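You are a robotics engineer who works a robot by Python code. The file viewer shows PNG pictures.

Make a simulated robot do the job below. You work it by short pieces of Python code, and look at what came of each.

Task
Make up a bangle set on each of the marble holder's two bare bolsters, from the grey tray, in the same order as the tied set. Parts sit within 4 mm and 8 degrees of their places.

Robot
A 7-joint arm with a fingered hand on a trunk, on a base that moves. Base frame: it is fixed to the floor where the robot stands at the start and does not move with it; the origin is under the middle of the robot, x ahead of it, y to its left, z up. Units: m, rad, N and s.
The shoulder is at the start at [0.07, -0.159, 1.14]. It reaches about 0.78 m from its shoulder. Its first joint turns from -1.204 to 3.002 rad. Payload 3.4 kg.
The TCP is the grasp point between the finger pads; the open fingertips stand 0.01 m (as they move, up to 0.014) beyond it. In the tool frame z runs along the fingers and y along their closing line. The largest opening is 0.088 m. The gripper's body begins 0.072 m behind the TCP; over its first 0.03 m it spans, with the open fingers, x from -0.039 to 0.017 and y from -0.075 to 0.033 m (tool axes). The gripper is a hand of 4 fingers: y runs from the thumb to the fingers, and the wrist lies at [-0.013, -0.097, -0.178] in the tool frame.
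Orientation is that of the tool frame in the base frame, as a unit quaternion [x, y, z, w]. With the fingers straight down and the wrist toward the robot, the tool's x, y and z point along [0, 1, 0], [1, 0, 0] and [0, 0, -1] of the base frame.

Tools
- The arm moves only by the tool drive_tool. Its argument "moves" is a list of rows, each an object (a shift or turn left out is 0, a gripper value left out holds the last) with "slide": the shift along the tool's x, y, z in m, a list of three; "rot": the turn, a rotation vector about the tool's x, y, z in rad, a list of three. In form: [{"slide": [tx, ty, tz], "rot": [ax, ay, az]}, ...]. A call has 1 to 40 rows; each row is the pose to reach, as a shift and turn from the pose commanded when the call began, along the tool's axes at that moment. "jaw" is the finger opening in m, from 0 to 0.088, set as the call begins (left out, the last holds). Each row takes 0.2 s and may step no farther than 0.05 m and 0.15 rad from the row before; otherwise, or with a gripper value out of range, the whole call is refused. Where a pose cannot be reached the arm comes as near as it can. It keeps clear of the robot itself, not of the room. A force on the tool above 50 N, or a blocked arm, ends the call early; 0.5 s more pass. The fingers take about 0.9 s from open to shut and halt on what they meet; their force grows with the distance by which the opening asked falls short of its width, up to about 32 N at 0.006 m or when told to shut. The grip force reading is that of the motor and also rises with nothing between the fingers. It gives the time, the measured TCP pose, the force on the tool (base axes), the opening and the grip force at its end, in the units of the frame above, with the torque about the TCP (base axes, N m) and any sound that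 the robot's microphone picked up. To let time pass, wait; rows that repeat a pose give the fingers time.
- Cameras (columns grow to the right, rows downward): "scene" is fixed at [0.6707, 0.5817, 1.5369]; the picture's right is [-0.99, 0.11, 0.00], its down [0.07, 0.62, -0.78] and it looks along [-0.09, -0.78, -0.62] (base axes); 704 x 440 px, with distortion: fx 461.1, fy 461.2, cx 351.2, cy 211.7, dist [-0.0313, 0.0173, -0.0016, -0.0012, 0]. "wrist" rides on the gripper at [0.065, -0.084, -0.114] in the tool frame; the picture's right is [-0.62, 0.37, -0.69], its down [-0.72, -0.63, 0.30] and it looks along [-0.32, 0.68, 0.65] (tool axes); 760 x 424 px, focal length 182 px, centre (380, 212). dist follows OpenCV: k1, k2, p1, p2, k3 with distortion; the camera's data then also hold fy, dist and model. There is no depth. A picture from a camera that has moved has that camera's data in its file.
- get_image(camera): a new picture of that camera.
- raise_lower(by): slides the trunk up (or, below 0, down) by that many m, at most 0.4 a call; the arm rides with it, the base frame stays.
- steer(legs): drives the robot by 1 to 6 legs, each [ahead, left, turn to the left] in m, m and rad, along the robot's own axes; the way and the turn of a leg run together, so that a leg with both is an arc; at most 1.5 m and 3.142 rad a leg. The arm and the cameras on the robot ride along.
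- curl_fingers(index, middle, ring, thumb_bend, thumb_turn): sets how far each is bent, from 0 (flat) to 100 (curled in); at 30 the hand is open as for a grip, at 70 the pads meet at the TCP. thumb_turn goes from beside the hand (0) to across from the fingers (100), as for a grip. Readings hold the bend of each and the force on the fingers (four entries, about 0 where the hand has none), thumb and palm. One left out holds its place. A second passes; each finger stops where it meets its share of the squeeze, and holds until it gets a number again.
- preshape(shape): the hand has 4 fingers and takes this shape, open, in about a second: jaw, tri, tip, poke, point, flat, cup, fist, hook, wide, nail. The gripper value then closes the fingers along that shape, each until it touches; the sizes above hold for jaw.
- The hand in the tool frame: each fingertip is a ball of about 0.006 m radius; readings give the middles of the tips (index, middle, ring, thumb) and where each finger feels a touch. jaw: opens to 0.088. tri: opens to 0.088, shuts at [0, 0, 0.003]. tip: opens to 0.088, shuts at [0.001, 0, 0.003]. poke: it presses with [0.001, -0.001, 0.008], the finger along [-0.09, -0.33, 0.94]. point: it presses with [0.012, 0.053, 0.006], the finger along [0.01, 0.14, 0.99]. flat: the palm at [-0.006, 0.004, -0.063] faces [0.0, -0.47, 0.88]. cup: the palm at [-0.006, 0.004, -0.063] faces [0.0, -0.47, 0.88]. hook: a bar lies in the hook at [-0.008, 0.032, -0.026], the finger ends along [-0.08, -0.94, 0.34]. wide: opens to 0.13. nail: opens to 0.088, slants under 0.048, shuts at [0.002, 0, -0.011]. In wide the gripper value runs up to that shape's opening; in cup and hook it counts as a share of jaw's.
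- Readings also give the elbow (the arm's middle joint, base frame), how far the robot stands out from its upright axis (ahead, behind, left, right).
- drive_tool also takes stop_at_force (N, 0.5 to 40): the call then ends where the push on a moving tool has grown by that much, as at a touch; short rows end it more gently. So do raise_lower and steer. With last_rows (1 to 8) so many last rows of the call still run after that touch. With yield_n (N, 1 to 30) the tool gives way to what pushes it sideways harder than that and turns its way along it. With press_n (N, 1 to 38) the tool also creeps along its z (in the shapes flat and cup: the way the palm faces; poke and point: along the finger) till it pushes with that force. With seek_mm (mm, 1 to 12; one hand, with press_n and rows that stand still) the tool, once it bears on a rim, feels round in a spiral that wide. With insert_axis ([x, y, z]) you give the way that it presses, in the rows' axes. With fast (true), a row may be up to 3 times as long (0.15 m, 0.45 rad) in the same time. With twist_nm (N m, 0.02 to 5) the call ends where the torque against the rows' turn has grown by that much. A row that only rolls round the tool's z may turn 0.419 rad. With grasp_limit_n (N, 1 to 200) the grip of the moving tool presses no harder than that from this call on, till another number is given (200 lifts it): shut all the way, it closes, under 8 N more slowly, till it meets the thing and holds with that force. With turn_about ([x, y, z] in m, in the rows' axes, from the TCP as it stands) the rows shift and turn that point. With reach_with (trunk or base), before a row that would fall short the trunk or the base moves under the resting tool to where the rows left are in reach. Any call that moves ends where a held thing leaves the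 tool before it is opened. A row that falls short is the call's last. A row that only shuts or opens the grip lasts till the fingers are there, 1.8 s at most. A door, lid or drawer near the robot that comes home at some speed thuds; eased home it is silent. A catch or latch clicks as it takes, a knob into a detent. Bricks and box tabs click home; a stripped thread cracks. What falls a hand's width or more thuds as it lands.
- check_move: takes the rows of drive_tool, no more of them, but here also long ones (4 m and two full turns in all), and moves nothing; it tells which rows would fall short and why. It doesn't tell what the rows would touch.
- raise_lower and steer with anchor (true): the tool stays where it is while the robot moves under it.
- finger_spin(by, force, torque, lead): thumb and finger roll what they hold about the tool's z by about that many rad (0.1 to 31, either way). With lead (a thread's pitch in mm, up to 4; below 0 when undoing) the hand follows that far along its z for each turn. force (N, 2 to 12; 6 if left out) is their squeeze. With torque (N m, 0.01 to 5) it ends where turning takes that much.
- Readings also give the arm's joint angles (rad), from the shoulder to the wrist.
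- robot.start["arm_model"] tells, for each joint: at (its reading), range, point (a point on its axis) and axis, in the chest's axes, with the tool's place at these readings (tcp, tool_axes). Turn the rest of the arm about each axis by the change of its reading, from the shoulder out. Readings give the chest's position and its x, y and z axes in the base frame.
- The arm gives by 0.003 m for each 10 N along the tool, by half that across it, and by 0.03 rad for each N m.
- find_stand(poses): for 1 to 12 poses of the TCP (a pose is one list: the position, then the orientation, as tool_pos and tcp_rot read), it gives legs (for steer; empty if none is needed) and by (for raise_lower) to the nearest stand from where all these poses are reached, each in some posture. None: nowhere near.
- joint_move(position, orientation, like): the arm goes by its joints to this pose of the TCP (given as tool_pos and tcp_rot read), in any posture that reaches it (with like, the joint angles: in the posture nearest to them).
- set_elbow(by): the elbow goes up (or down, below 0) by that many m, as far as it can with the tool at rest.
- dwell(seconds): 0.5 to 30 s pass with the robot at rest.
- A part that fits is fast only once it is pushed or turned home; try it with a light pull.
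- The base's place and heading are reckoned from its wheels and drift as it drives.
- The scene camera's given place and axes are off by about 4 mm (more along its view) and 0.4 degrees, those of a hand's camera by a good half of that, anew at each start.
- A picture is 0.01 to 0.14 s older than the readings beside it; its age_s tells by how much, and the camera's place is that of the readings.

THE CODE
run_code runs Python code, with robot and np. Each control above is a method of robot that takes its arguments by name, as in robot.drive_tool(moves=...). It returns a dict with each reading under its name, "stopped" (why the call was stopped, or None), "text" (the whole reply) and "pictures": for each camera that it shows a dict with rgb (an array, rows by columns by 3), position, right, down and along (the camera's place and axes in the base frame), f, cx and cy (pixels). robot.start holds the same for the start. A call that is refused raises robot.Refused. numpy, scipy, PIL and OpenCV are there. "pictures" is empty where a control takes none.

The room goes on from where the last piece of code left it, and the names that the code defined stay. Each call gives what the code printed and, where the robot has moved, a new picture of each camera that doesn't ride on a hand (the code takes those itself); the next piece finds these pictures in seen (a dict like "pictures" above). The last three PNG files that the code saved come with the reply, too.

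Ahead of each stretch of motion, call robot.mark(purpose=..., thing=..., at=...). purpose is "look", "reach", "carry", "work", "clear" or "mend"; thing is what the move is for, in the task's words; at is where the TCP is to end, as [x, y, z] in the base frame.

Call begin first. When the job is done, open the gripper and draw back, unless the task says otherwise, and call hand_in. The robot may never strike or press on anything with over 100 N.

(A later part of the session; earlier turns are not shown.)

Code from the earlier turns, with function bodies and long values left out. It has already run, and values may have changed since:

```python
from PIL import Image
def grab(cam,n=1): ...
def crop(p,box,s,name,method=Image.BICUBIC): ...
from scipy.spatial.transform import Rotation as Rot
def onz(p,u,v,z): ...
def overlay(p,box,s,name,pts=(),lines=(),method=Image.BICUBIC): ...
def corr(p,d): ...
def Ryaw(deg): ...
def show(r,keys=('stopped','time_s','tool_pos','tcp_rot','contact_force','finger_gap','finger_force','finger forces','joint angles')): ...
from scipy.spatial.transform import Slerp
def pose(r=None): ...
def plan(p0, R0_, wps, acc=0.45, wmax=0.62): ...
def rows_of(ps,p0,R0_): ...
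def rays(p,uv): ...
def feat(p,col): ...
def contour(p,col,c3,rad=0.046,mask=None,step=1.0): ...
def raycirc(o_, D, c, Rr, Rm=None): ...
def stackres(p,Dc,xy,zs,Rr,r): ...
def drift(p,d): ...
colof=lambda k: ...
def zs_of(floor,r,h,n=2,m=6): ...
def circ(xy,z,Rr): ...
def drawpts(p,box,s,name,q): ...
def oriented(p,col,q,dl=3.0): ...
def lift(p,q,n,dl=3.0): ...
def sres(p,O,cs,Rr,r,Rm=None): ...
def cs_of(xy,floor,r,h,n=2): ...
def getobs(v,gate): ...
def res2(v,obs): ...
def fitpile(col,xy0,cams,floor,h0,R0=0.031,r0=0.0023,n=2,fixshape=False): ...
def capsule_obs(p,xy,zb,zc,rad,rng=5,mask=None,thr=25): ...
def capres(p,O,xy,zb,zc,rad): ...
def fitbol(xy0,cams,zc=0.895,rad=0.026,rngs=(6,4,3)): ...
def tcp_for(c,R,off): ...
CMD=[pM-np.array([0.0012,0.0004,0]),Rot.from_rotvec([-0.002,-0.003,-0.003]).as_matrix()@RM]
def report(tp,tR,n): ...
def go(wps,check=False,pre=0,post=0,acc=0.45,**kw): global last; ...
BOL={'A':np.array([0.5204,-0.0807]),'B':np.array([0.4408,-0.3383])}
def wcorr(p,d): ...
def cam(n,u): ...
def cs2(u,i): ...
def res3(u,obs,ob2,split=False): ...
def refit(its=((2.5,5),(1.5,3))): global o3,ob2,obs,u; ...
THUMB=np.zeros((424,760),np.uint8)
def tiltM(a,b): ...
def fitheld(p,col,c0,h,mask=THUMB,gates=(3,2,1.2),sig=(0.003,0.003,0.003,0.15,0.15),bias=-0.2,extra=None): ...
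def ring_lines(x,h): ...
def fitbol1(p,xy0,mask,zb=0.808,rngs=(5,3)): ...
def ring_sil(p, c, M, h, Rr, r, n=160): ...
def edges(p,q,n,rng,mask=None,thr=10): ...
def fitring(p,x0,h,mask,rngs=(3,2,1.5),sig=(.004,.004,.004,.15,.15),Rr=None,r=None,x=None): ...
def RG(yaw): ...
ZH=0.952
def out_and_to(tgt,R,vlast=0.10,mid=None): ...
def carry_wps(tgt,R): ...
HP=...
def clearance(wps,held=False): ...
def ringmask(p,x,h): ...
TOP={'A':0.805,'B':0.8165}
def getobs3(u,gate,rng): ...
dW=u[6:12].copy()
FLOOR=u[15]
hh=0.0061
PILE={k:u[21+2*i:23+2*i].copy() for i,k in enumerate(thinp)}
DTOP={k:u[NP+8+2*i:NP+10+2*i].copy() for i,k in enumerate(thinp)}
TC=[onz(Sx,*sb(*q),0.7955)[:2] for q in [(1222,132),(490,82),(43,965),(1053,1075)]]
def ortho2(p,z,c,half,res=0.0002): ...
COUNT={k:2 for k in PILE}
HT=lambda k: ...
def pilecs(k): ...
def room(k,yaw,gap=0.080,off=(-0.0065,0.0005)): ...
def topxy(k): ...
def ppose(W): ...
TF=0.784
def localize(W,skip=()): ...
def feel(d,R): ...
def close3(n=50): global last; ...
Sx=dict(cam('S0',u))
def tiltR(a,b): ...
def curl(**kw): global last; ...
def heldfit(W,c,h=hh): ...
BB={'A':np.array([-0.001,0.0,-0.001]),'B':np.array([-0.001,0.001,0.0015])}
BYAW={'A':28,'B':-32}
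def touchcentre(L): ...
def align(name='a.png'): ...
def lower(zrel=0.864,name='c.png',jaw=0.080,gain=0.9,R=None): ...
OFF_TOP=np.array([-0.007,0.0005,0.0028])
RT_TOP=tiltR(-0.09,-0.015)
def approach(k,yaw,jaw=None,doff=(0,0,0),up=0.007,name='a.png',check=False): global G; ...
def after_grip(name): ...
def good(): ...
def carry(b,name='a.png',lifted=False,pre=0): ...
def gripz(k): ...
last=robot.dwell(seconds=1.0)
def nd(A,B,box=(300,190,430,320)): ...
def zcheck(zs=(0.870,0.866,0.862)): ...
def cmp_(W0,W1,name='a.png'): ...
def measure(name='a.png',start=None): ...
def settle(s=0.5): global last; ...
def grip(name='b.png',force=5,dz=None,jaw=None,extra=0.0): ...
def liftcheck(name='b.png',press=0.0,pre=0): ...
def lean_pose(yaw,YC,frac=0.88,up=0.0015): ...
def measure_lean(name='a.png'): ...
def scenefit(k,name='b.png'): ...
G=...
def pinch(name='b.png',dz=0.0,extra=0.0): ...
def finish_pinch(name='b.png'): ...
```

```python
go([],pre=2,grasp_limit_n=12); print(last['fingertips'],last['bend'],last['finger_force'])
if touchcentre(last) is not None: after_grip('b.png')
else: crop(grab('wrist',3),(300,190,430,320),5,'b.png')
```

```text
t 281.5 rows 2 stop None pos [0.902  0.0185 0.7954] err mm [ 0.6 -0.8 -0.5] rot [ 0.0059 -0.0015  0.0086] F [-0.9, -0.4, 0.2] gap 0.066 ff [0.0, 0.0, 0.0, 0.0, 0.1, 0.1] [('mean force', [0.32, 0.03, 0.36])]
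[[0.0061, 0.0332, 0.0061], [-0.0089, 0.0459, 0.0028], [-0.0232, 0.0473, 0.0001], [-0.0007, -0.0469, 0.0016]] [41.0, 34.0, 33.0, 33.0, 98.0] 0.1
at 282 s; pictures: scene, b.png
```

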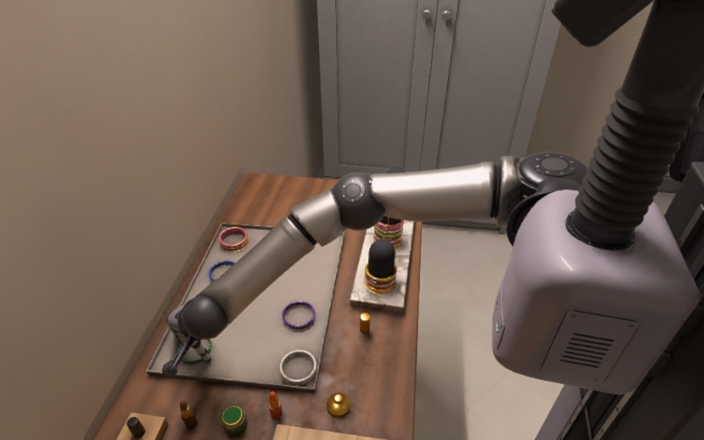

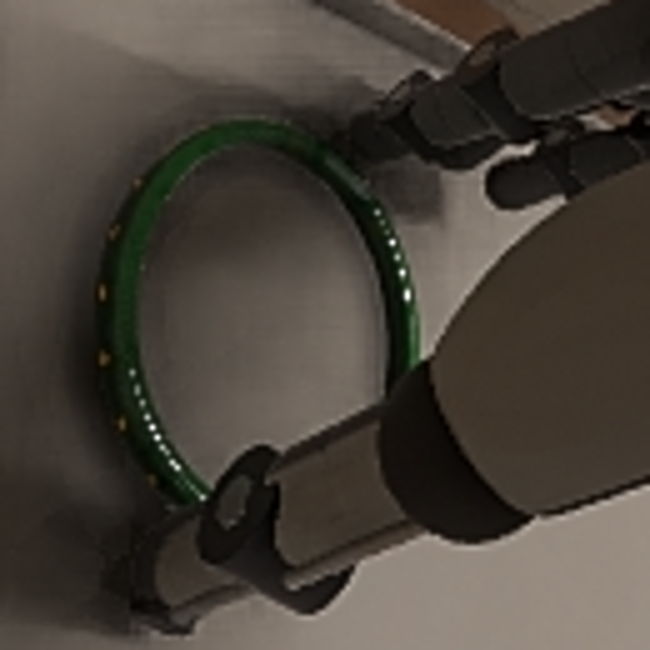

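```python
measure(start=PILE['green2']+[-0.002,0.002])
W=G['W']; p=corr(W,dW); P,Rm=ppose(W)
x,Q,med,fr=fitring(p,np.r_[P+Rm@[0.003,-0.007,0.007],0,0],hh,THUMB,rngs=(4,2.5,1.5),sig=(.01,.01,.01,.1,.1)); print((Rm.T@(x[:3]-P)*1000).round(1),x[3:].round(3),round(med,2),round(fr,2))
dn=Rm.T@[0,0,-1.]; print(dn,((G['Pt'][2]-np.array(last['fingertips'])@dn-TF)*1000).round(1),P)
```

```text
true [0.9006 0.0192 0.7967] true-cmd [-0.8 -0.1  0.8] true-reading [-1.4  0.7  1.3] {'red1': 56} | ring-map mm [-3.5  3.1] 0.23 0.82 | move mm [-3.3  2.7 -0.2]
[-0.6  1.1 20.2] [-0.07   0.034] 0.25 0.77
[ 0.0932 -0.065   0.9935] [ 8.2 13.7 17.8  8.1] [0.9011 0.0194 0.7955]
at 282 s; pictures: a.png
```

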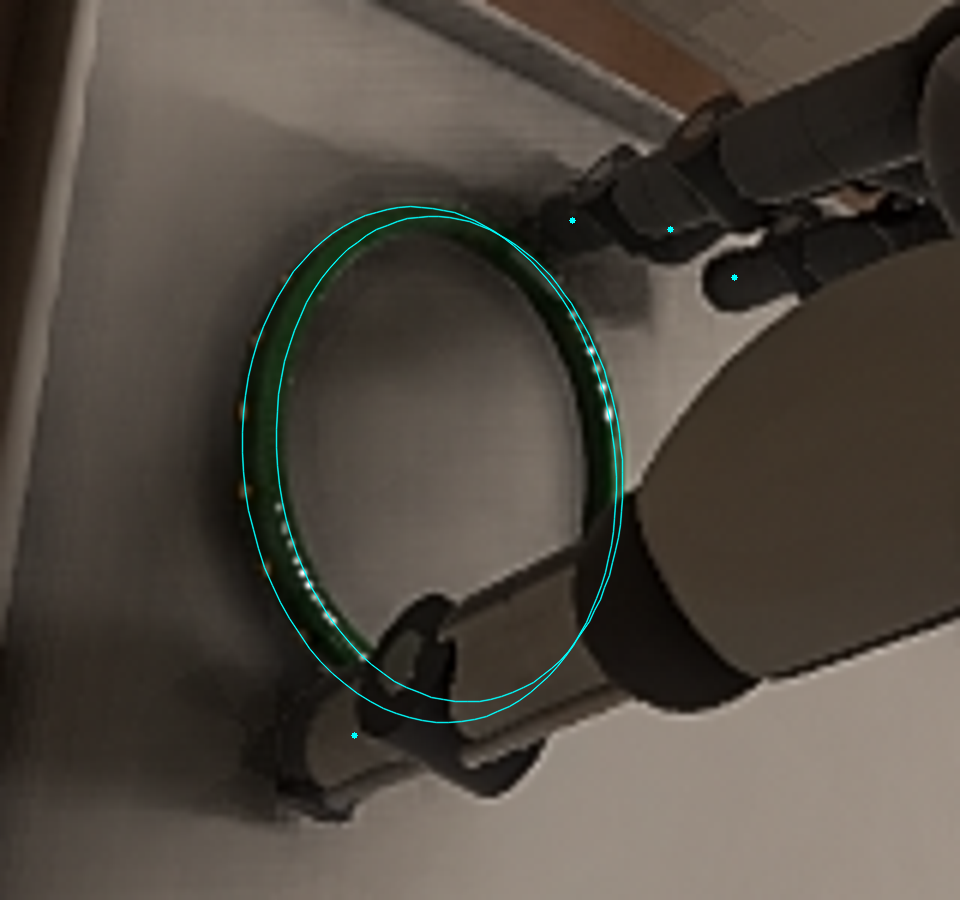

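```python
RTn=tiltR(0.10,-0.060); Rn=CMD[1]@G['RT'].T@RTn
robot.mark(purpose='reach',thing='green bangle on the grey tray',at=[float(a) for a in pose()[0]-[0,0,0.001]])
go([(CMD[0]+[0,0,-0.0014],Rn,0.02,0)],grasp_limit_n=30); G['RT']=RTn; G['R']=Rn; print(last['fingertips'],last['bend'])
if last['finger forces'][0]<0.25:
    curl(index=51)
    if last['finger forces'][0]<0.25: go([],pre=2); print(last['fingertips'],last['bend'])
if touchcentre(last) is not None: after_grip('b.png')
else: crop(grab('wrist',3),(300,190,430,320),5,'b.png')
```

```text
t 282.4 rows 1 stop None pos [0.9006 0.0199 0.7958] err mm [-0.8  0.6  1.3] rot [-0.0014 -0.0082  0.0091] F [0.5, 0.6, 0.3] gap 0.0608 ff [1.6, 0.1, 0.1, 0.1, 1.9, 0.1] [('touch', [[0.0049, 0.0234, 0.006], None, None, [0.0, -0.0433, 0.0032]])]
[[0.0061, 0.0271, 0.0058], [-0.0089, 0.0459, 0.0028], [-0.0232, 0.0473, 0.0001], [0.0002, -0.0475, 0.0018]] [48.0, 34.0, 33.0, 33.0, 98.0]
true [0.8998 0.0197 0.7957] tip centres above floor mm [ 7.1 12.7 16.8  6.8] contact below centre mm [0.3, None, None, 1.1] ring in tool [ 0.0032 -0.0103  0.0059]
at 282 s; pictures: scene, b.png
```

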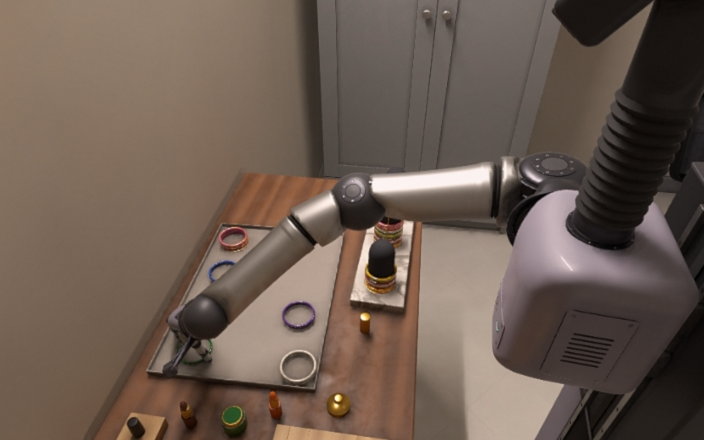

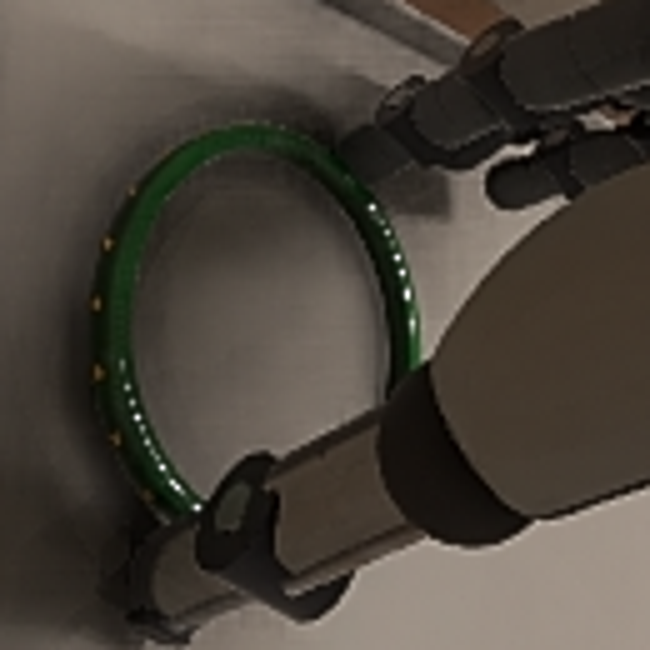

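```python
def seat(press=None,limit=10,name='b.png'):
    tp=np.array(last['fingertips']); ti,tt=tp[0].copy(),tp[3].copy(); tt[2]=(tt[2]+0.0018+0.26*(min(tt[1],-0.047)+0.0475))/2
    W=G['Wg']; x,p,ob=localize(W,skip=(G['k'],)); P,Rm=ppose(W); Pt=P+x[:3]; dn=Rm.T@[0,0,-1.]
    b=-((ti[2]-tt[2])+0.1*(ti[0]-tt[0]))/(ti[1]-tt[1])-0.008; b0=-(G['RT'].T@[0,0,-1.])[1] if False else (G['RT'].T@[0,0,1.])[1]
    db=np.clip(b-dn[1],-0.03,0.03); RTn=tiltR(0.10,b0+db); Rn=CMD[1]@G['RT'].T@RTn; m=(ti+tt)/2
    hgt=Pt[2]-m@dn-TF; press=float(np.clip(hgt-0.0046,0.001,0.004)) if press is None else press
    print('b now',dn[1].round(3),'want',round(b,3),'height',round(hgt*1000,1),'press',round(press*1000,1))
    pn=CMD[0]+CMD[1]@m-Rn@m-[0,0,press]
    robot.mark(purpose='reach',thing=colof(G['k'])+' bangle on the grey tray',at=[float(a) for a in pn])
    go([(pn,Rn,0.01,0)],grasp_limit_n=limit); G['RT']=RTn; G['R']=Rn; print(last['fingertips'],last['bend'])
    if touchcentre(last) is not None: after_grip(name)
seat()
```

```text
b now -0.064 want -0.07 height 6.9 press 2.3
t 283.1 rows 2 stop None pos [0.9012 0.0205 0.7948] err mm [-0.2  1.1  2.6] rot [ 0.0028 -0.0067  0.0097] F [0.9, 0.8, 3.7] gap 0.0609 ff [3.0, 0.0, 0.0, 0.1, 2.7, 0.0] [('touch', [[0.007, 0.0272, 0.0083], None, None, [-0.0005, -0.0466, 0.004]])]
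[[0.0056, 0.0262, 0.0061], [-0.0089, 0.0459, 0.0028], [-0.0232, 0.0473, 0.0001], [-0.0007, -0.049, 0.0014]] [48.0, 34.0, 33.0, 33.0, 98.0]
true [0.9007 0.0212 0.7959] tip centres above floor mm [ 7.1 13.  17.1  7.3] contact below centre mm [2.2, None, None, 2.4] ring in tool [ 0.0036 -0.0101  0.0061]
at 283 s; pictures: scene, b.png
```

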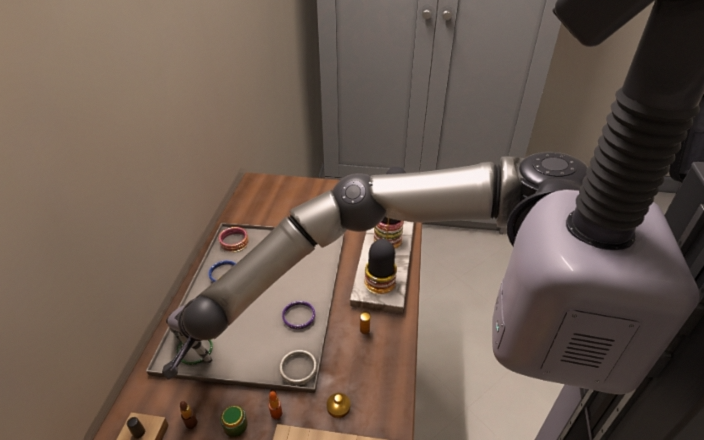

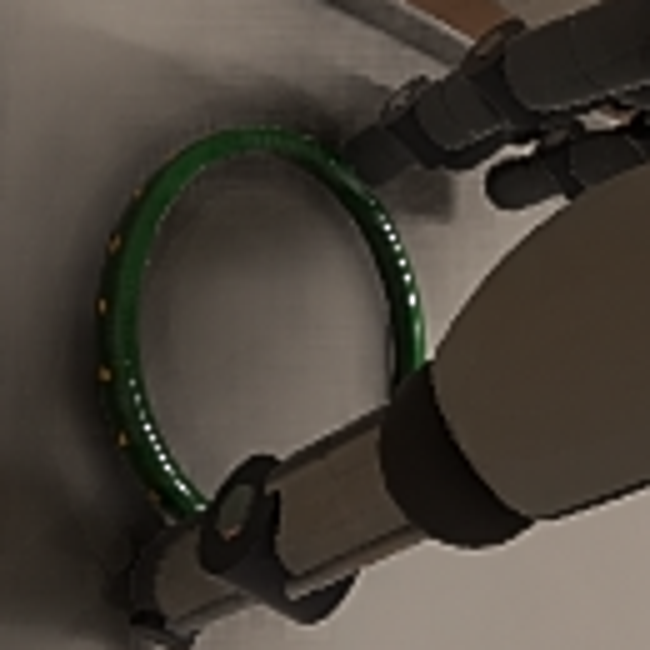

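```python
def creep(s=1.0,name='c.png'):
    W1=grab('wrist',4); g0=last['finger_gap']; settle(s); W2=grab('wrist',4)
    print(heldfit(W1,G['c'])); print(heldfit(W2,G['c']),g0,last['finger_gap'])
    a,b=nd(W1,W2,(300,190,430,330)); im=np.hstack([b,np.clip(128+4*(b-a),0,255)]).astype(np.uint8)
    Image.fromarray(im).resize((1300,700),Image.BICUBIC).save(name)
ok=liftcheck('b.png'); print(ok)
if touchcentre(last) is not None: creep()
```

```text
t 284.2 rows 3 stop None pos [0.8997 0.0194 0.8048] err mm [-1.7  0.   0.6] rot [ 0.0028 -0.0067  0.0097] F [0.3, 0.0, -0.6] gap 0.0608 ff [1.3, 0.0, 0.0, 0.0, 1.1, 0.1] [('touch', [[0.0049, 0.023, 0.0062], None, None, [0.0001, -0.0431, 0.0032]])]
[[0.0056, 0.0262, 0.0061], [-0.0089, 0.0459, 0.0028], [-0.0232, 0.0473, 0.0001], [0.0001, -0.0478, 0.0013]] [48.0, 34.0, 33.0, 33.0, 98.0] below [0.2, None, None, 1.6]
held (array([ 0.0022, -0.0105,  0.0072]), array([-0.02 , -0.026]), 0.18, 0.89) tip centres above top edge mm (index, thumb) [0.5, 3.5]
[ 0.7 -6.9 11.8] [-0.043 -0.021] 0.2 0.87
[  2.1 -10.3   7.6] [-0.022 -0.03 ] 0.19 0.9
False
settled 285.2 [1.3, 0.2, 0.0, 0.0, 1.2, 0.0] [[0.0048, 0.023, 0.006], None, None, [-0.0009, -0.043, 0.0033]] [0.0056, 0.0262, 0.0061] [0.0001, -0.0478, 0.0013]
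(array([ 0.0021, -0.0103,  0.0075]), array([-0.022, -0.03 ]), 0.18, 0.9)
(array([ 0.0021, -0.0103,  0.0075]), array([-0.022, -0.03 ]), 0.18, 0.92) 0.0608 0.0608
at 285 s; pictures: scene, b.png, a.png, c.png
```

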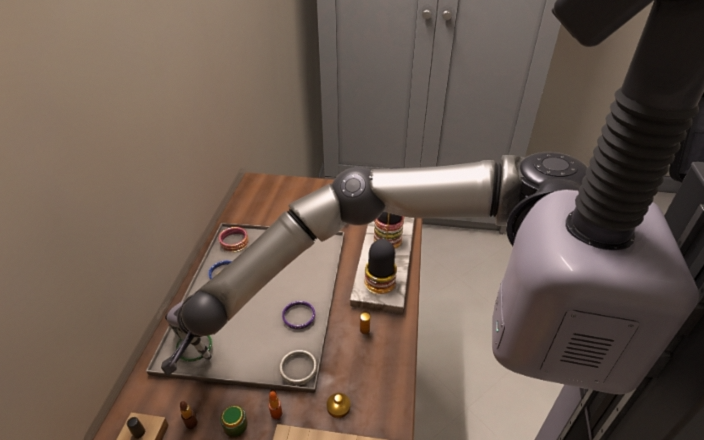

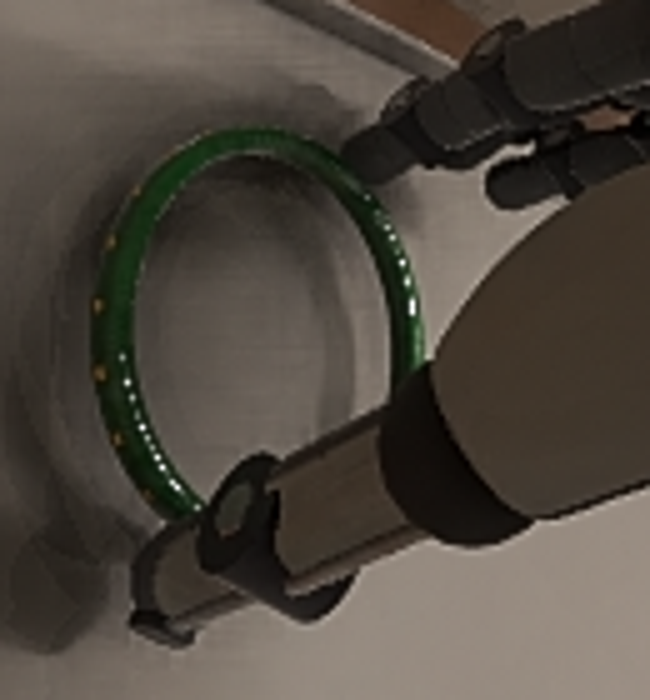

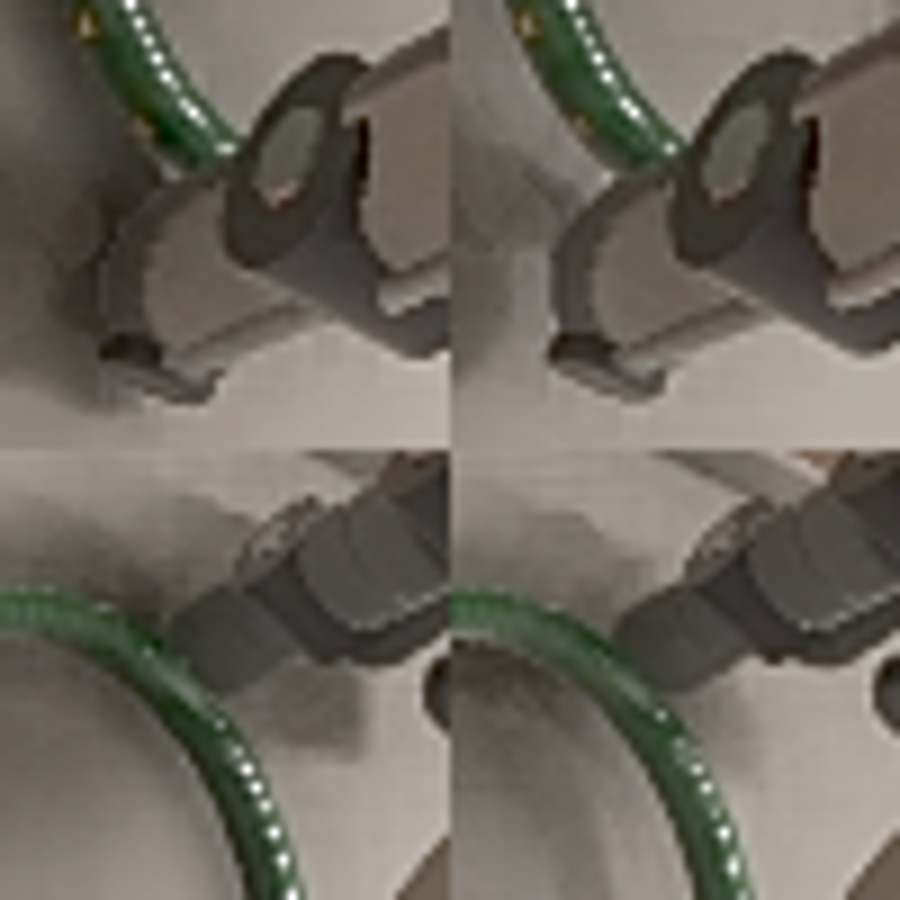

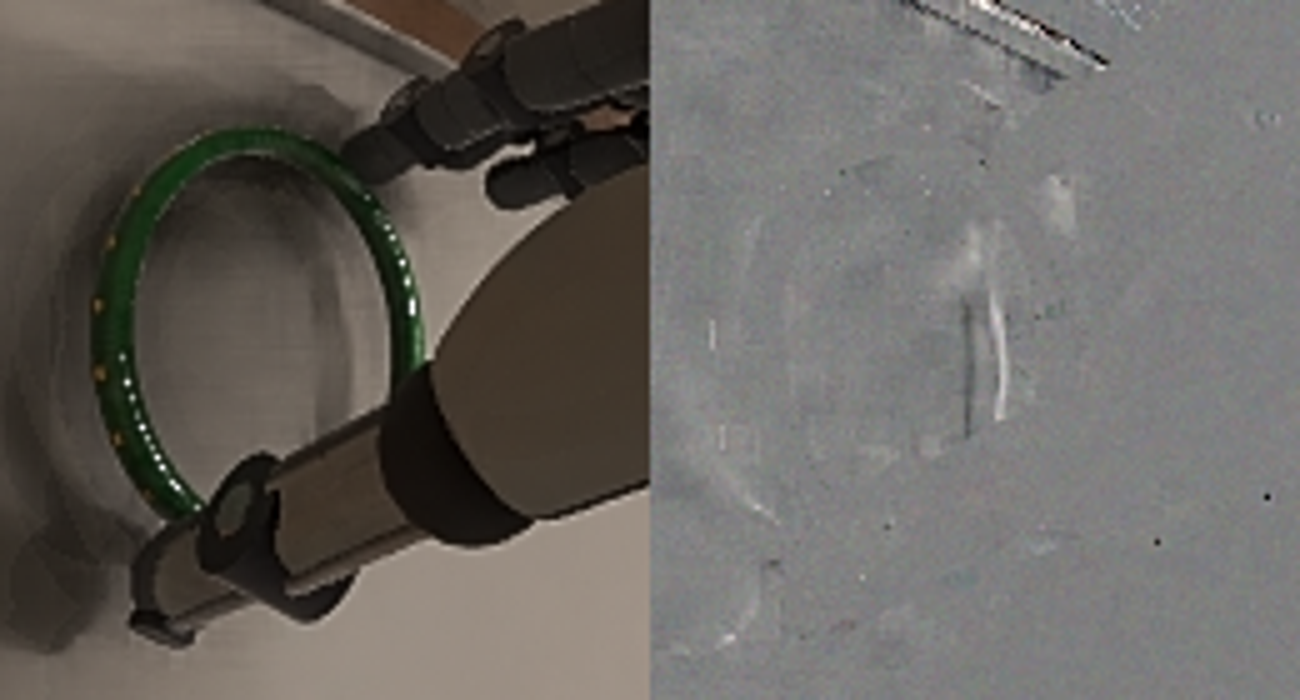

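```python
def carry_low(b,name='a.png',rise=0.17,zl=0.838):
    k=G['k']; R=Ryaw(BYAW[b])@G['RT']; G['b']=b
    tgt=tcp_for([*BOL[b],0.919],R,G['c'])-BB[b]; p=CMD[0]; d=tgt[:2]-p[:2]; L=np.linalg.norm(d); S=Slerp([0,1],Rot.from_matrix([CMD[1],R])); s=max(1-rise/L,0.2); s2=1-0.085/L
    WP=[([*(p[:2]+d*0.02),zl-0.006],CMD[1],0.07,0.02),([*(p[:2]+d*s),zl+0.008],S(s*0.95).as_matrix(),0.18,0.05),([*(p[:2]+d*s2),ZH],S(0.88).as_matrix(),0.2,0.04),([*tgt[:2],ZH],R,0.18,0.018),(tgt,R,0.08,0)]
    cl=clearance(WP,True); print('clear',cl,'before the last leg',clearance(WP[:-1],True))
    if min(clearance(WP[:-1],True).values())<12: return False
    robot.mark(purpose='carry',thing=colof(k)+' bangle to the '+{'A':'left','B':'right'}[b]+' bolster',at=[float(tgt[0]),float(tgt[1]),0.87])
    go(WP,acc=0.35)
    if last['stopped'] or max(last['finger forces'])<0.6: print('LOST?'); return False
    COUNT[k]-=1; align(name); return True
G['c']=np.array([0.0023,-0.0102,0.0068]); print(BB); BB['A']=np.array([0.0,0.0,-0.001])
ok=carry_low('A')
if ok: zcheck((0.876,0.872,0.868))
```

```text
{'A': array([-0.0005,  0.0001, -0.0007]), 'B': array([ 0.0011, -0.002 , -0.0017])}
clear {'A': 1, 'B': 209, 'M': 77} before the last leg {'A': 20, 'B': 213, 'M': 86}
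t 289.7 rows 16 stop None pos [ 0.5285 -0.0817  0.9251] err mm [-0.8 -3.8 -2.5] rot [-0.0037 -0.0017  0.0032] F [-0.3, 0.2, 0.5] gap 0.0608 ff [1.2, 0.0, 0.0, 0.0, 1.1, 0.1] [('touch', [[0.0047, 0.023, 0.0065], None, None, [0.0, -0.0436, 0.0034]])]
ring tool [ 0.0021 -0.0111  0.0063] tilt [ 0.02 -0.02] touch c [ 0.0028 -0.0102] fit 0.18 0.88 | bolster [ 0.5212 -0.0803  0.8924] 38 | bolster-ring mm [1.4 3.4] bias [-0.6 -2.7 -1.8]
0.876 {'A': 0, 'B': 191, 'M': 75}
0.872 {'A': 0, 'B': 189, 'M': 75}
0.868 {'A': 0, 'B': 187, 'M': 75}
at 290 s; pictures: scene, a.png
```

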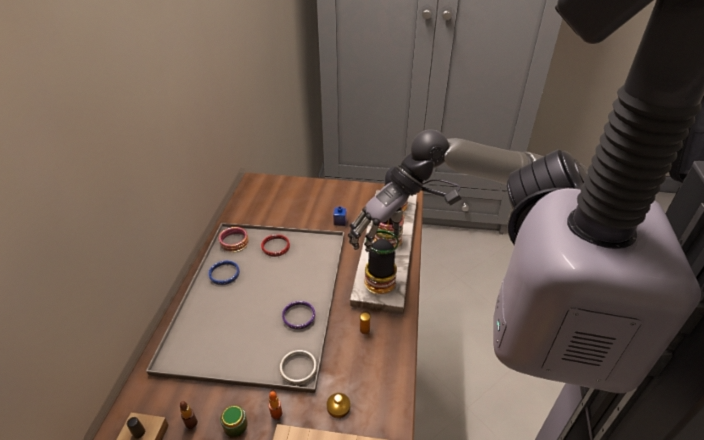

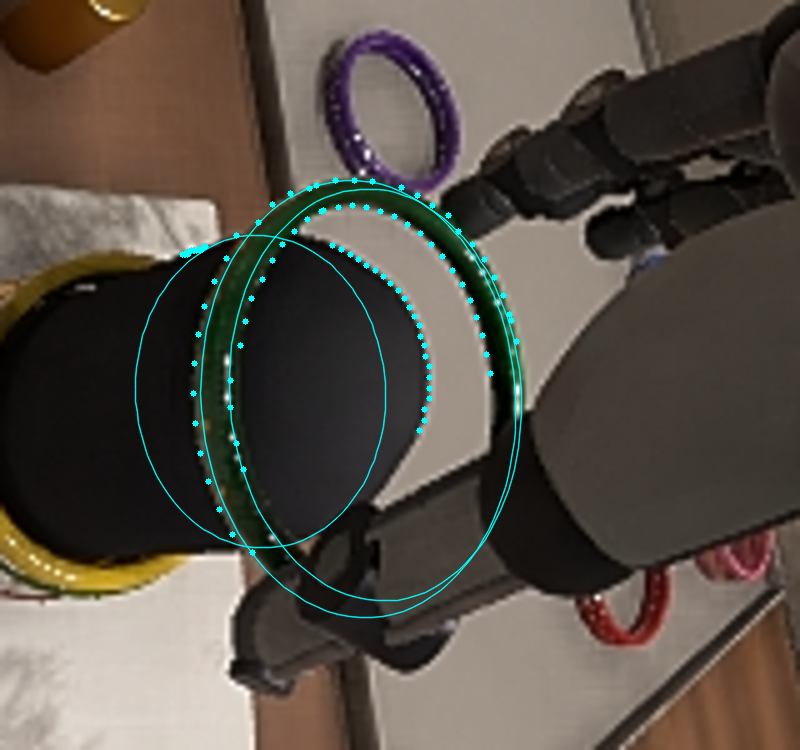

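```python
print(lower(0.870,jaw=0.085,gain=0.8)); print(TOP)
S=grab('scene',4); crop(S,(255,335,355,425),9,'a.png')
```

```text
t 291.4 rows 6 stop None pos [ 0.5309 -0.0777  0.8711] err mm [ 0.5 -2.5 -0.7] rot [-0.0037 -0.0017  0.0032] F [-1.3, -0.2, 1.2] gap 0.0608 ff [1.0, 0.1, 0.0, 0.1, 2.5, 0.0] [('touch', [[0.005, 0.0222, 0.006], None, None, [-0.0003, -0.0353, -0.0229]])]
low: bolster-ring mm [-0.4  0.4] 4 z 0.8707
t 292.7 rows 1 stop None pos [ 0.5311 -0.0777  0.8708] err mm [ 0.7 -2.5 -1. ] rot [-0.0022 -0.0027  0.005 ] F [-0.1, -0.8, 0.2] gap 0.0858 ff [0.0, 0.0, 0.0, 0.1, 1.1, 0.0] [('mean force', [-0.64, -0.16, 0.13]), ('touch', [None, None, None, [0.0, -0.0347, -0.023]])]
True
{'A': 0.8531, 'B': 0.8531}
at 293 s; pictures: scene, c.png, a.png
```

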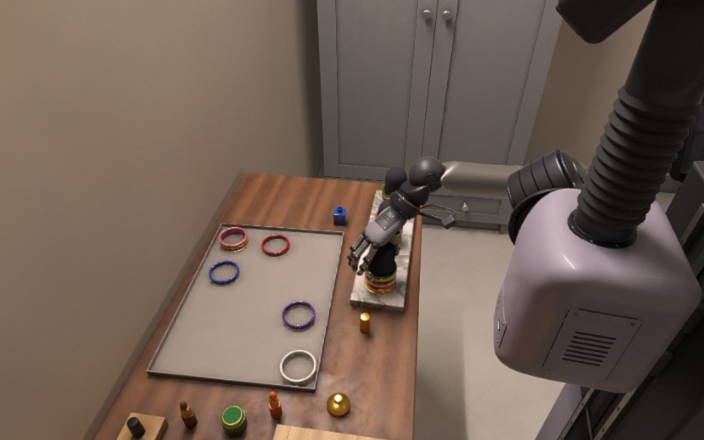

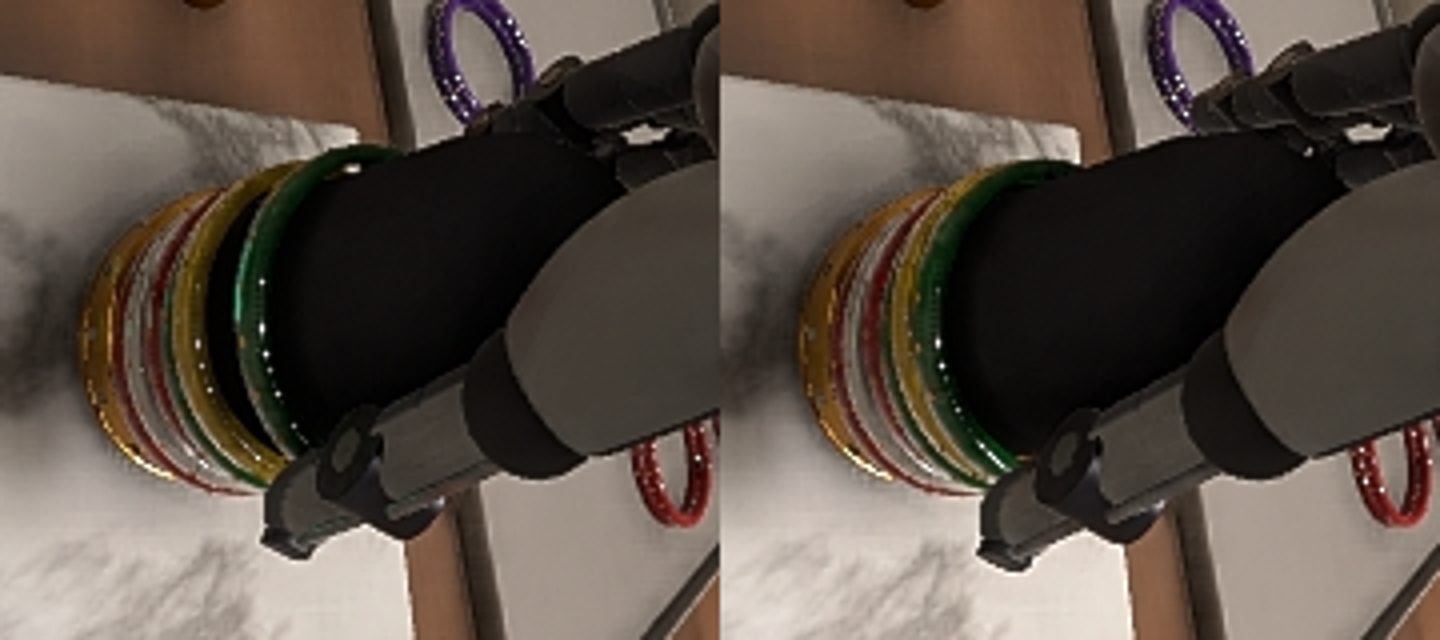

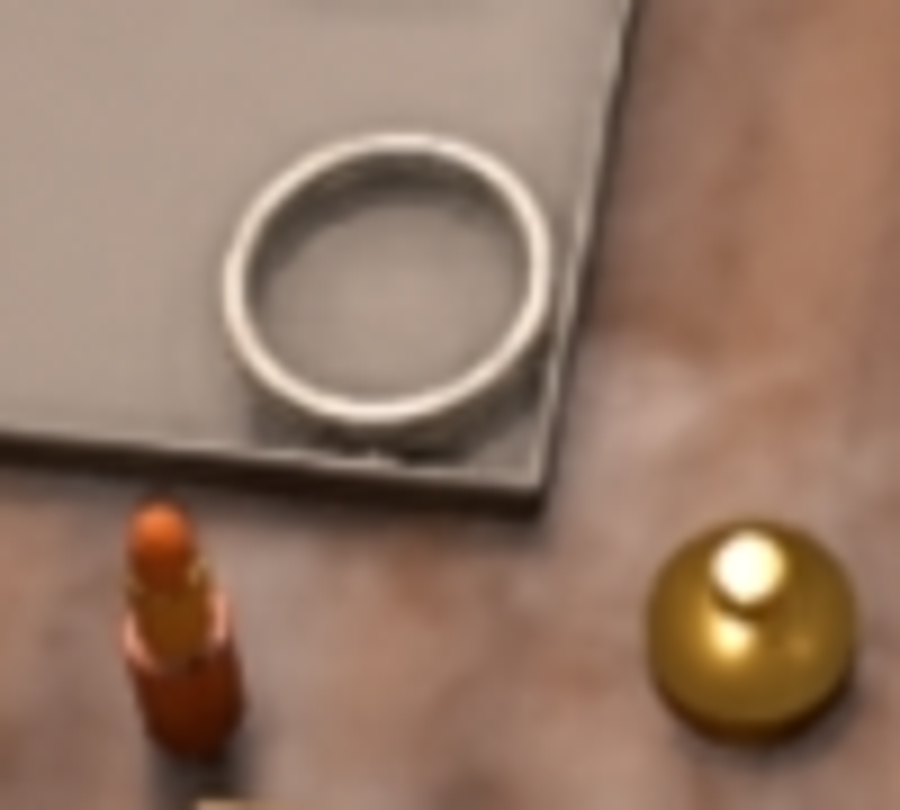

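```python
Sn=dict(Sx); Sn['rgb']=S['rgb']
base=onz(Sn,276.9,415.5,0.781); print('lipstick base',base)
for z in (0.84,0.85,0.86): print(z,onz(Sn,272.8,392.5,z))
print('bell',onz(Sn,338.5,406,0.79))
G0=G; approach('white2',-52,jaw=0.074,doff=(0,-0.0005,0),up=0.016,check=True); T=G['T']; R=G['R']; G=G0
print('camera',T+R@[0.065,-0.084,-0.114],'wrist',T+R@[-0.013,-0.097,-0.178]); print(HP)
```

```text
lipstick base [0.7409 0.1766 0.781 ]
0.84 [0.7416 0.1679 0.84  ]
0.85 [0.7405 0.1737 0.85  ]
0.86 [0.7394 0.1796 0.86  ]
bell [0.6361 0.1775 0.79  ]
room [52 51 39  1] clear {'A': 0, 'B': 194, 'M': 76}
21 would fall short: row 5, 6, 7, 8, 9, 10, 11, 12, 13, 14, 15, 16, 17, 18, 19, 20, 21 (row 5: joint 4 at its end (1 is at the shoulder); short by 0.02 m and 0.122 rad; another posture of the arm reaches the last pose; with reach_with the robot looks for a place from which the rows are in reach)
fingertips at the last pose, as now bent (base frame): [[0.74, 0.063, 0.795], [0.73, 0.053, 0.793], [0.719, 0.043, 0.795], [0.676, 0.136, 0.795]]
camera [0.6971 0.1988 0.9158] wrist [0.6228 0.1584 0.9724]
[((0.005, 0.046, 0.004), 0.007), ((-0.009, 0.046, 0.004), 0.007), ((-0.023, 0.046, 0), 0.007), ((0, -0.047, 0.003), 0.008), ((-0.009, 0.053, -0.025), 0.01), ((0.065, -0.084, -0.114), 0.025), ((0, -0.04, -0.055), 0.018), ((-0.013, -0.065, -0.135), 0.04), ((-0.013, -0.097, -0.178), 0.045)]
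at 293 s; pictures: scene
```

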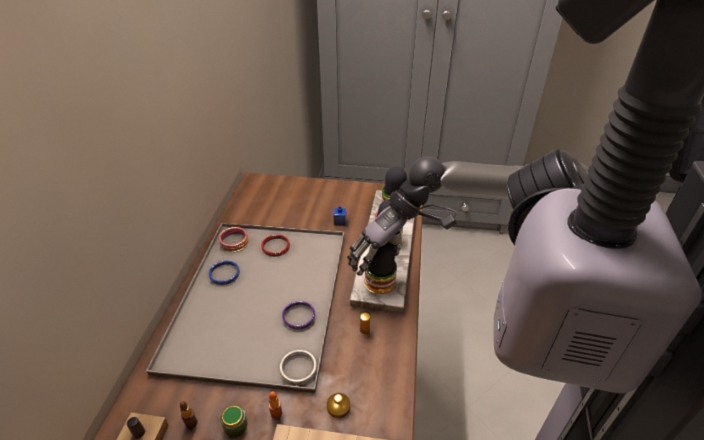

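```python
am=robot.start['arm_model']; print(am if len(str(am))<2500 else str(am)[:2500]); print(last['joint angles'],last['chest position'],last['chest axes'],last['trunk travel left (down, up)'])
def white_wps(T,R,up=0.016,via=(0.715,-0.01),zv=0.86):
    p=CMD[0]; S=Slerp([0,1],Rot.from_matrix([CMD[1],R]))
    return [([*p[:2],ZH],CMD[1],0.16,0.018),([0.635,-0.07,ZH-0.008],S(0.15).as_matrix(),0.22,0.04),([*via,zv],S(0.6).as_matrix(),0.22,0.04),(T+[0.004,-0.012,up+0.018],R,0.15,0.012),(T+[0,0,up],R,0.06,0)]
WP=white_wps(T,R); print(clearance(WP)); go(WP+[(T,R,0.03,0)],check=True)
```

```text
{'at': [2.73179, 1.78844, 1.34076, 1.56713, -1.68285, -1.84342, -0.22515], 'range': [[-1.15192, 2.96706], [-0.40143, 2.56563], [-2.56563, 2.56563], [0.03491, 2.51327], [-2.86234, 2.86234], [-2.00713, 2.00713], [-3.00197, 3.00197]], 'point': [[0.0702, -0.0898, 0.0004], [0.0702, -0.1564, 0.0006], [0.063, -0.2384, -0.0159], [0.0629, -0.4356, -0.0319], [0.1154, -0.4833, 0.0354], [0.2322, -0.5255, 0.1906], [0.2653, -0.5256, 0.1467]], 'axis': [[0.0, -1.0, 0.0021], [0.9171, -0.0008, -0.3986], [-0.0861, -0.9768, -0.196], [-0.8042, -0.048, 0.5925], [0.5878, -0.2122, 0.7807], [-0.1776, -0.9753, -0.1314], [0.6019, -0.002, -0.7986]], 'slides': [False, False, False, False, False, False, False], 'tcp': [0.3291, -0.5134, 0.0127], 'tool_axes': [[-0.0007, 1.0, -0.0031], [1.0, 0.0007, 0.0001], [0.0001, -0.0031, -1.0]]}
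[2.368, 2.257, 0.616, 2.398, -1.798, -1.077, -0.607] [0.3035, 0.2591, 1.142] [[0.9359, -0.3522, 0.0006], [0.3522, 0.9359, 0.0018], [-0.0012, -0.0014, 1.0]] [-0.765, 0.075]
{'A': 0, 'B': 194, 'M': 76}
20 every row is in reach
fingertips at the last pose, as now bent (base frame): [[0.739, 0.063, 0.795], [0.729, 0.054, 0.794], [0.717, 0.043, 0.796], [0.675, 0.136, 0.795]]
at 293 s; pictures: scene
```

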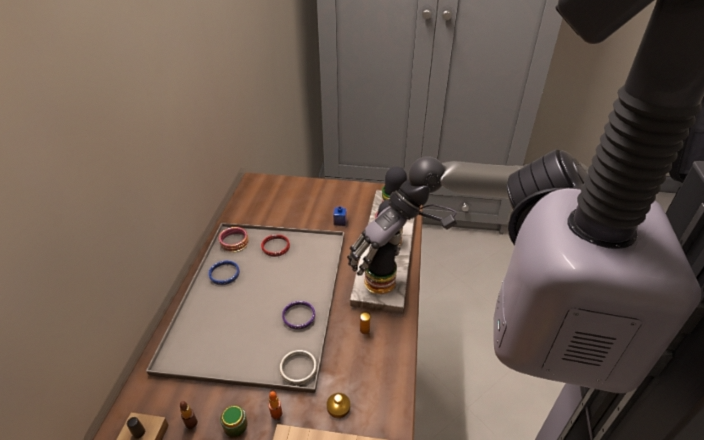

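```python
off=OFF_TOP+[0,-0.0005,0]; R=Ryaw(-53)@RT_TOP; T=tcp_for([*PILE['white2'],gripz('white2')],R,off)
G=dict(k='white2',R=R,T=T,off=off,h=hh,RT=RT_TOP,low=False)
robot.mark(purpose='reach',thing='white bangle on the grey tray',at=[float(a) for a in T])
go(white_wps(T,R,up=0.014)); measure(); print(last['elbow'],last['joint angles'])
def rimview(name='b.png',box=(290,230,420,360),s=7):
    W=G['W']; x,p,ob=localize(W,skip=('white2',)); P,Rm=ppose(W)
    L=[np.linspace([*TC[i],z],[*TC[(i+1)%4],z],200) for i in (2,3) for z in (FLOOR+0.008,)]
    L=[l[np.linalg.norm(l[:,:2]-TC[3],axis=1)<0.08] for l in L]
    overlay(p,box,s,name,lines=L)
rimview()
```

```text
t 297.2 rows 18 stop None pos [0.7066 0.0959 0.811 ] err mm [-0.3 -1.7 -0.7] rot [ 0.0025 -0.0036  0.0104] F [-0.8, 0.0, 0.3] gap 0.0818 ff [0.0, 0.0, 0.0, 0.0, 0.1, 0.0] []
true [0.7058 0.0958 0.8114] true-cmd [-1.2 -1.8 -0.3] true-reading [-0.8 -0.1  0.4] {'blue': 70} | ring-map mm [-0.7  1.2] 0.24 0.84 | move mm [  0.5   3.  -13.7]
[0.5397, -0.0832, 1.1309] [1.59, 0.379, 1.016, 2.026, -2.367, -1.492, 2.456]
at 297 s; pictures: scene, a.png, b.png
```

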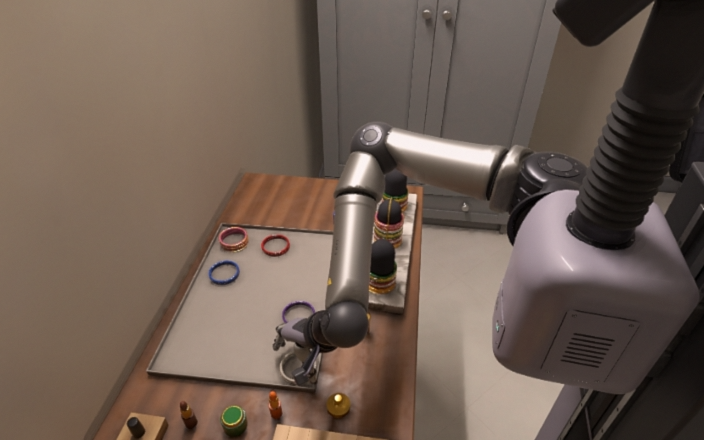

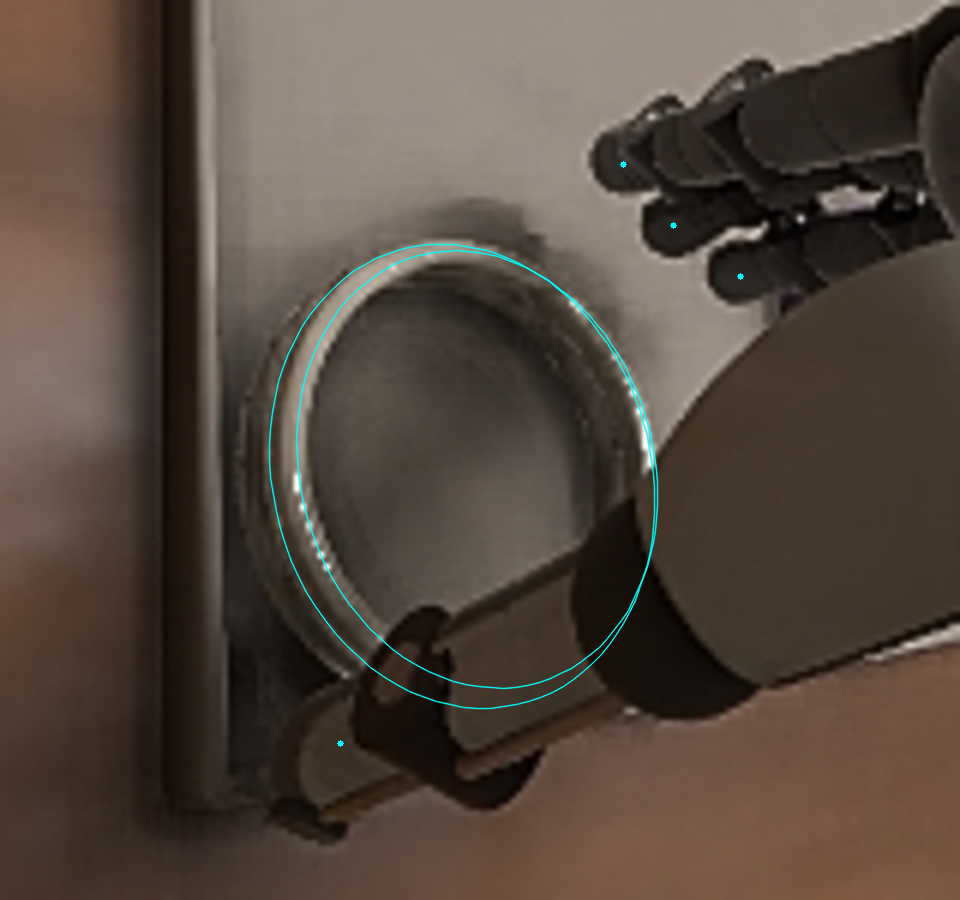

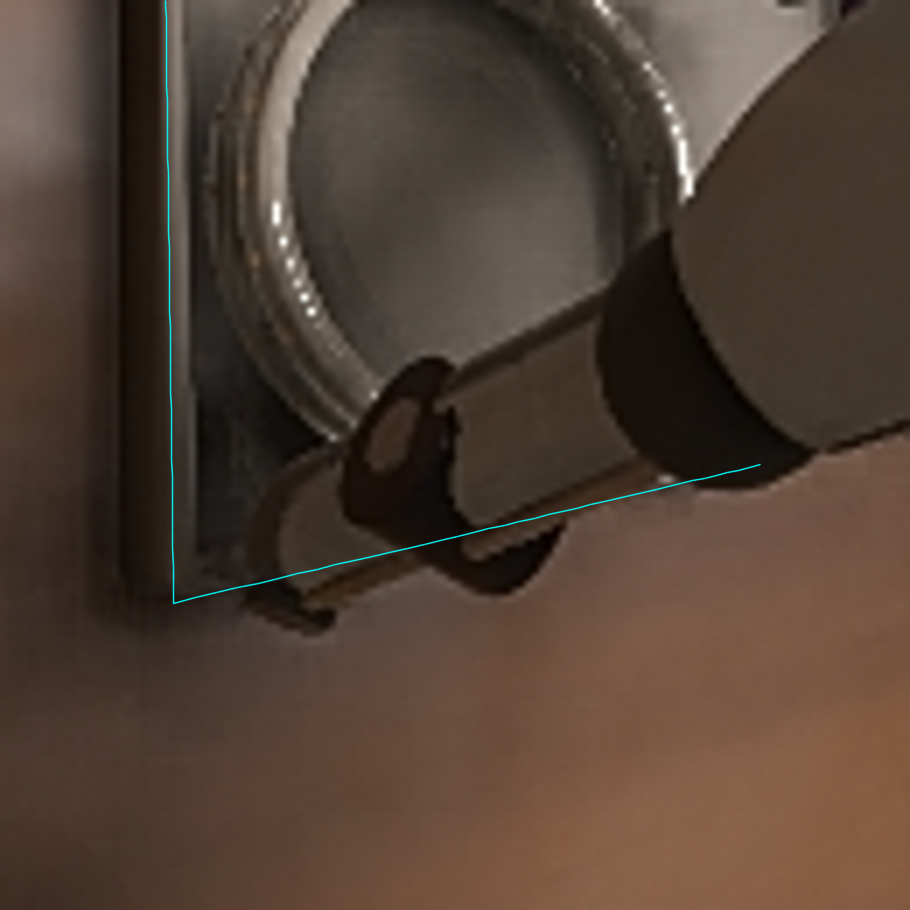

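```python
d=G['d']+[0.0005,-0.0008,0]+np.r_[(G['R']@[0,0.0012,0])[:2],0]
go([(CMD[0]+[d[0],d[1],d[2]*0.35],CMD[1],0.025,0.002),(CMD[0]+d+[0,0,-0.0003],CMD[1],0.025,0)],jaw=0.074,grasp_limit_n=5); print(last['fingertips'])
measure(); rimview()
```

```text
t 298.5 rows 3 stop None pos [0.7077 0.0983 0.7971] err mm [-1.  -0.5 -0.6] rot [ 0.0025 -0.0036  0.0104] F [0.4, -1.3, 0.6] gap 0.0743 ff [0.0, 0.0, 0.1, 0.0, 1.3, 0.1] [('touch', [None, None, None, [-0.0016, -0.0487, 0.002]])]
[[0.0048, 0.0423, 0.004], [-0.0089, 0.0433, 0.0035], [-0.0225, 0.0431, -0.0002], [0.0002, -0.0415, 0.0027]]
true [0.7083 0.098  0.797 ] true-cmd [-0.4 -0.8 -0.7] true-reading [ 0.6 -0.3 -0.1] {'blue': 58} | ring-map mm [-0.1  1.7] 0.21 0.79 | move mm [-1.4  1.3  0.7]
at 298 s; pictures: scene, a.png, b.png
```

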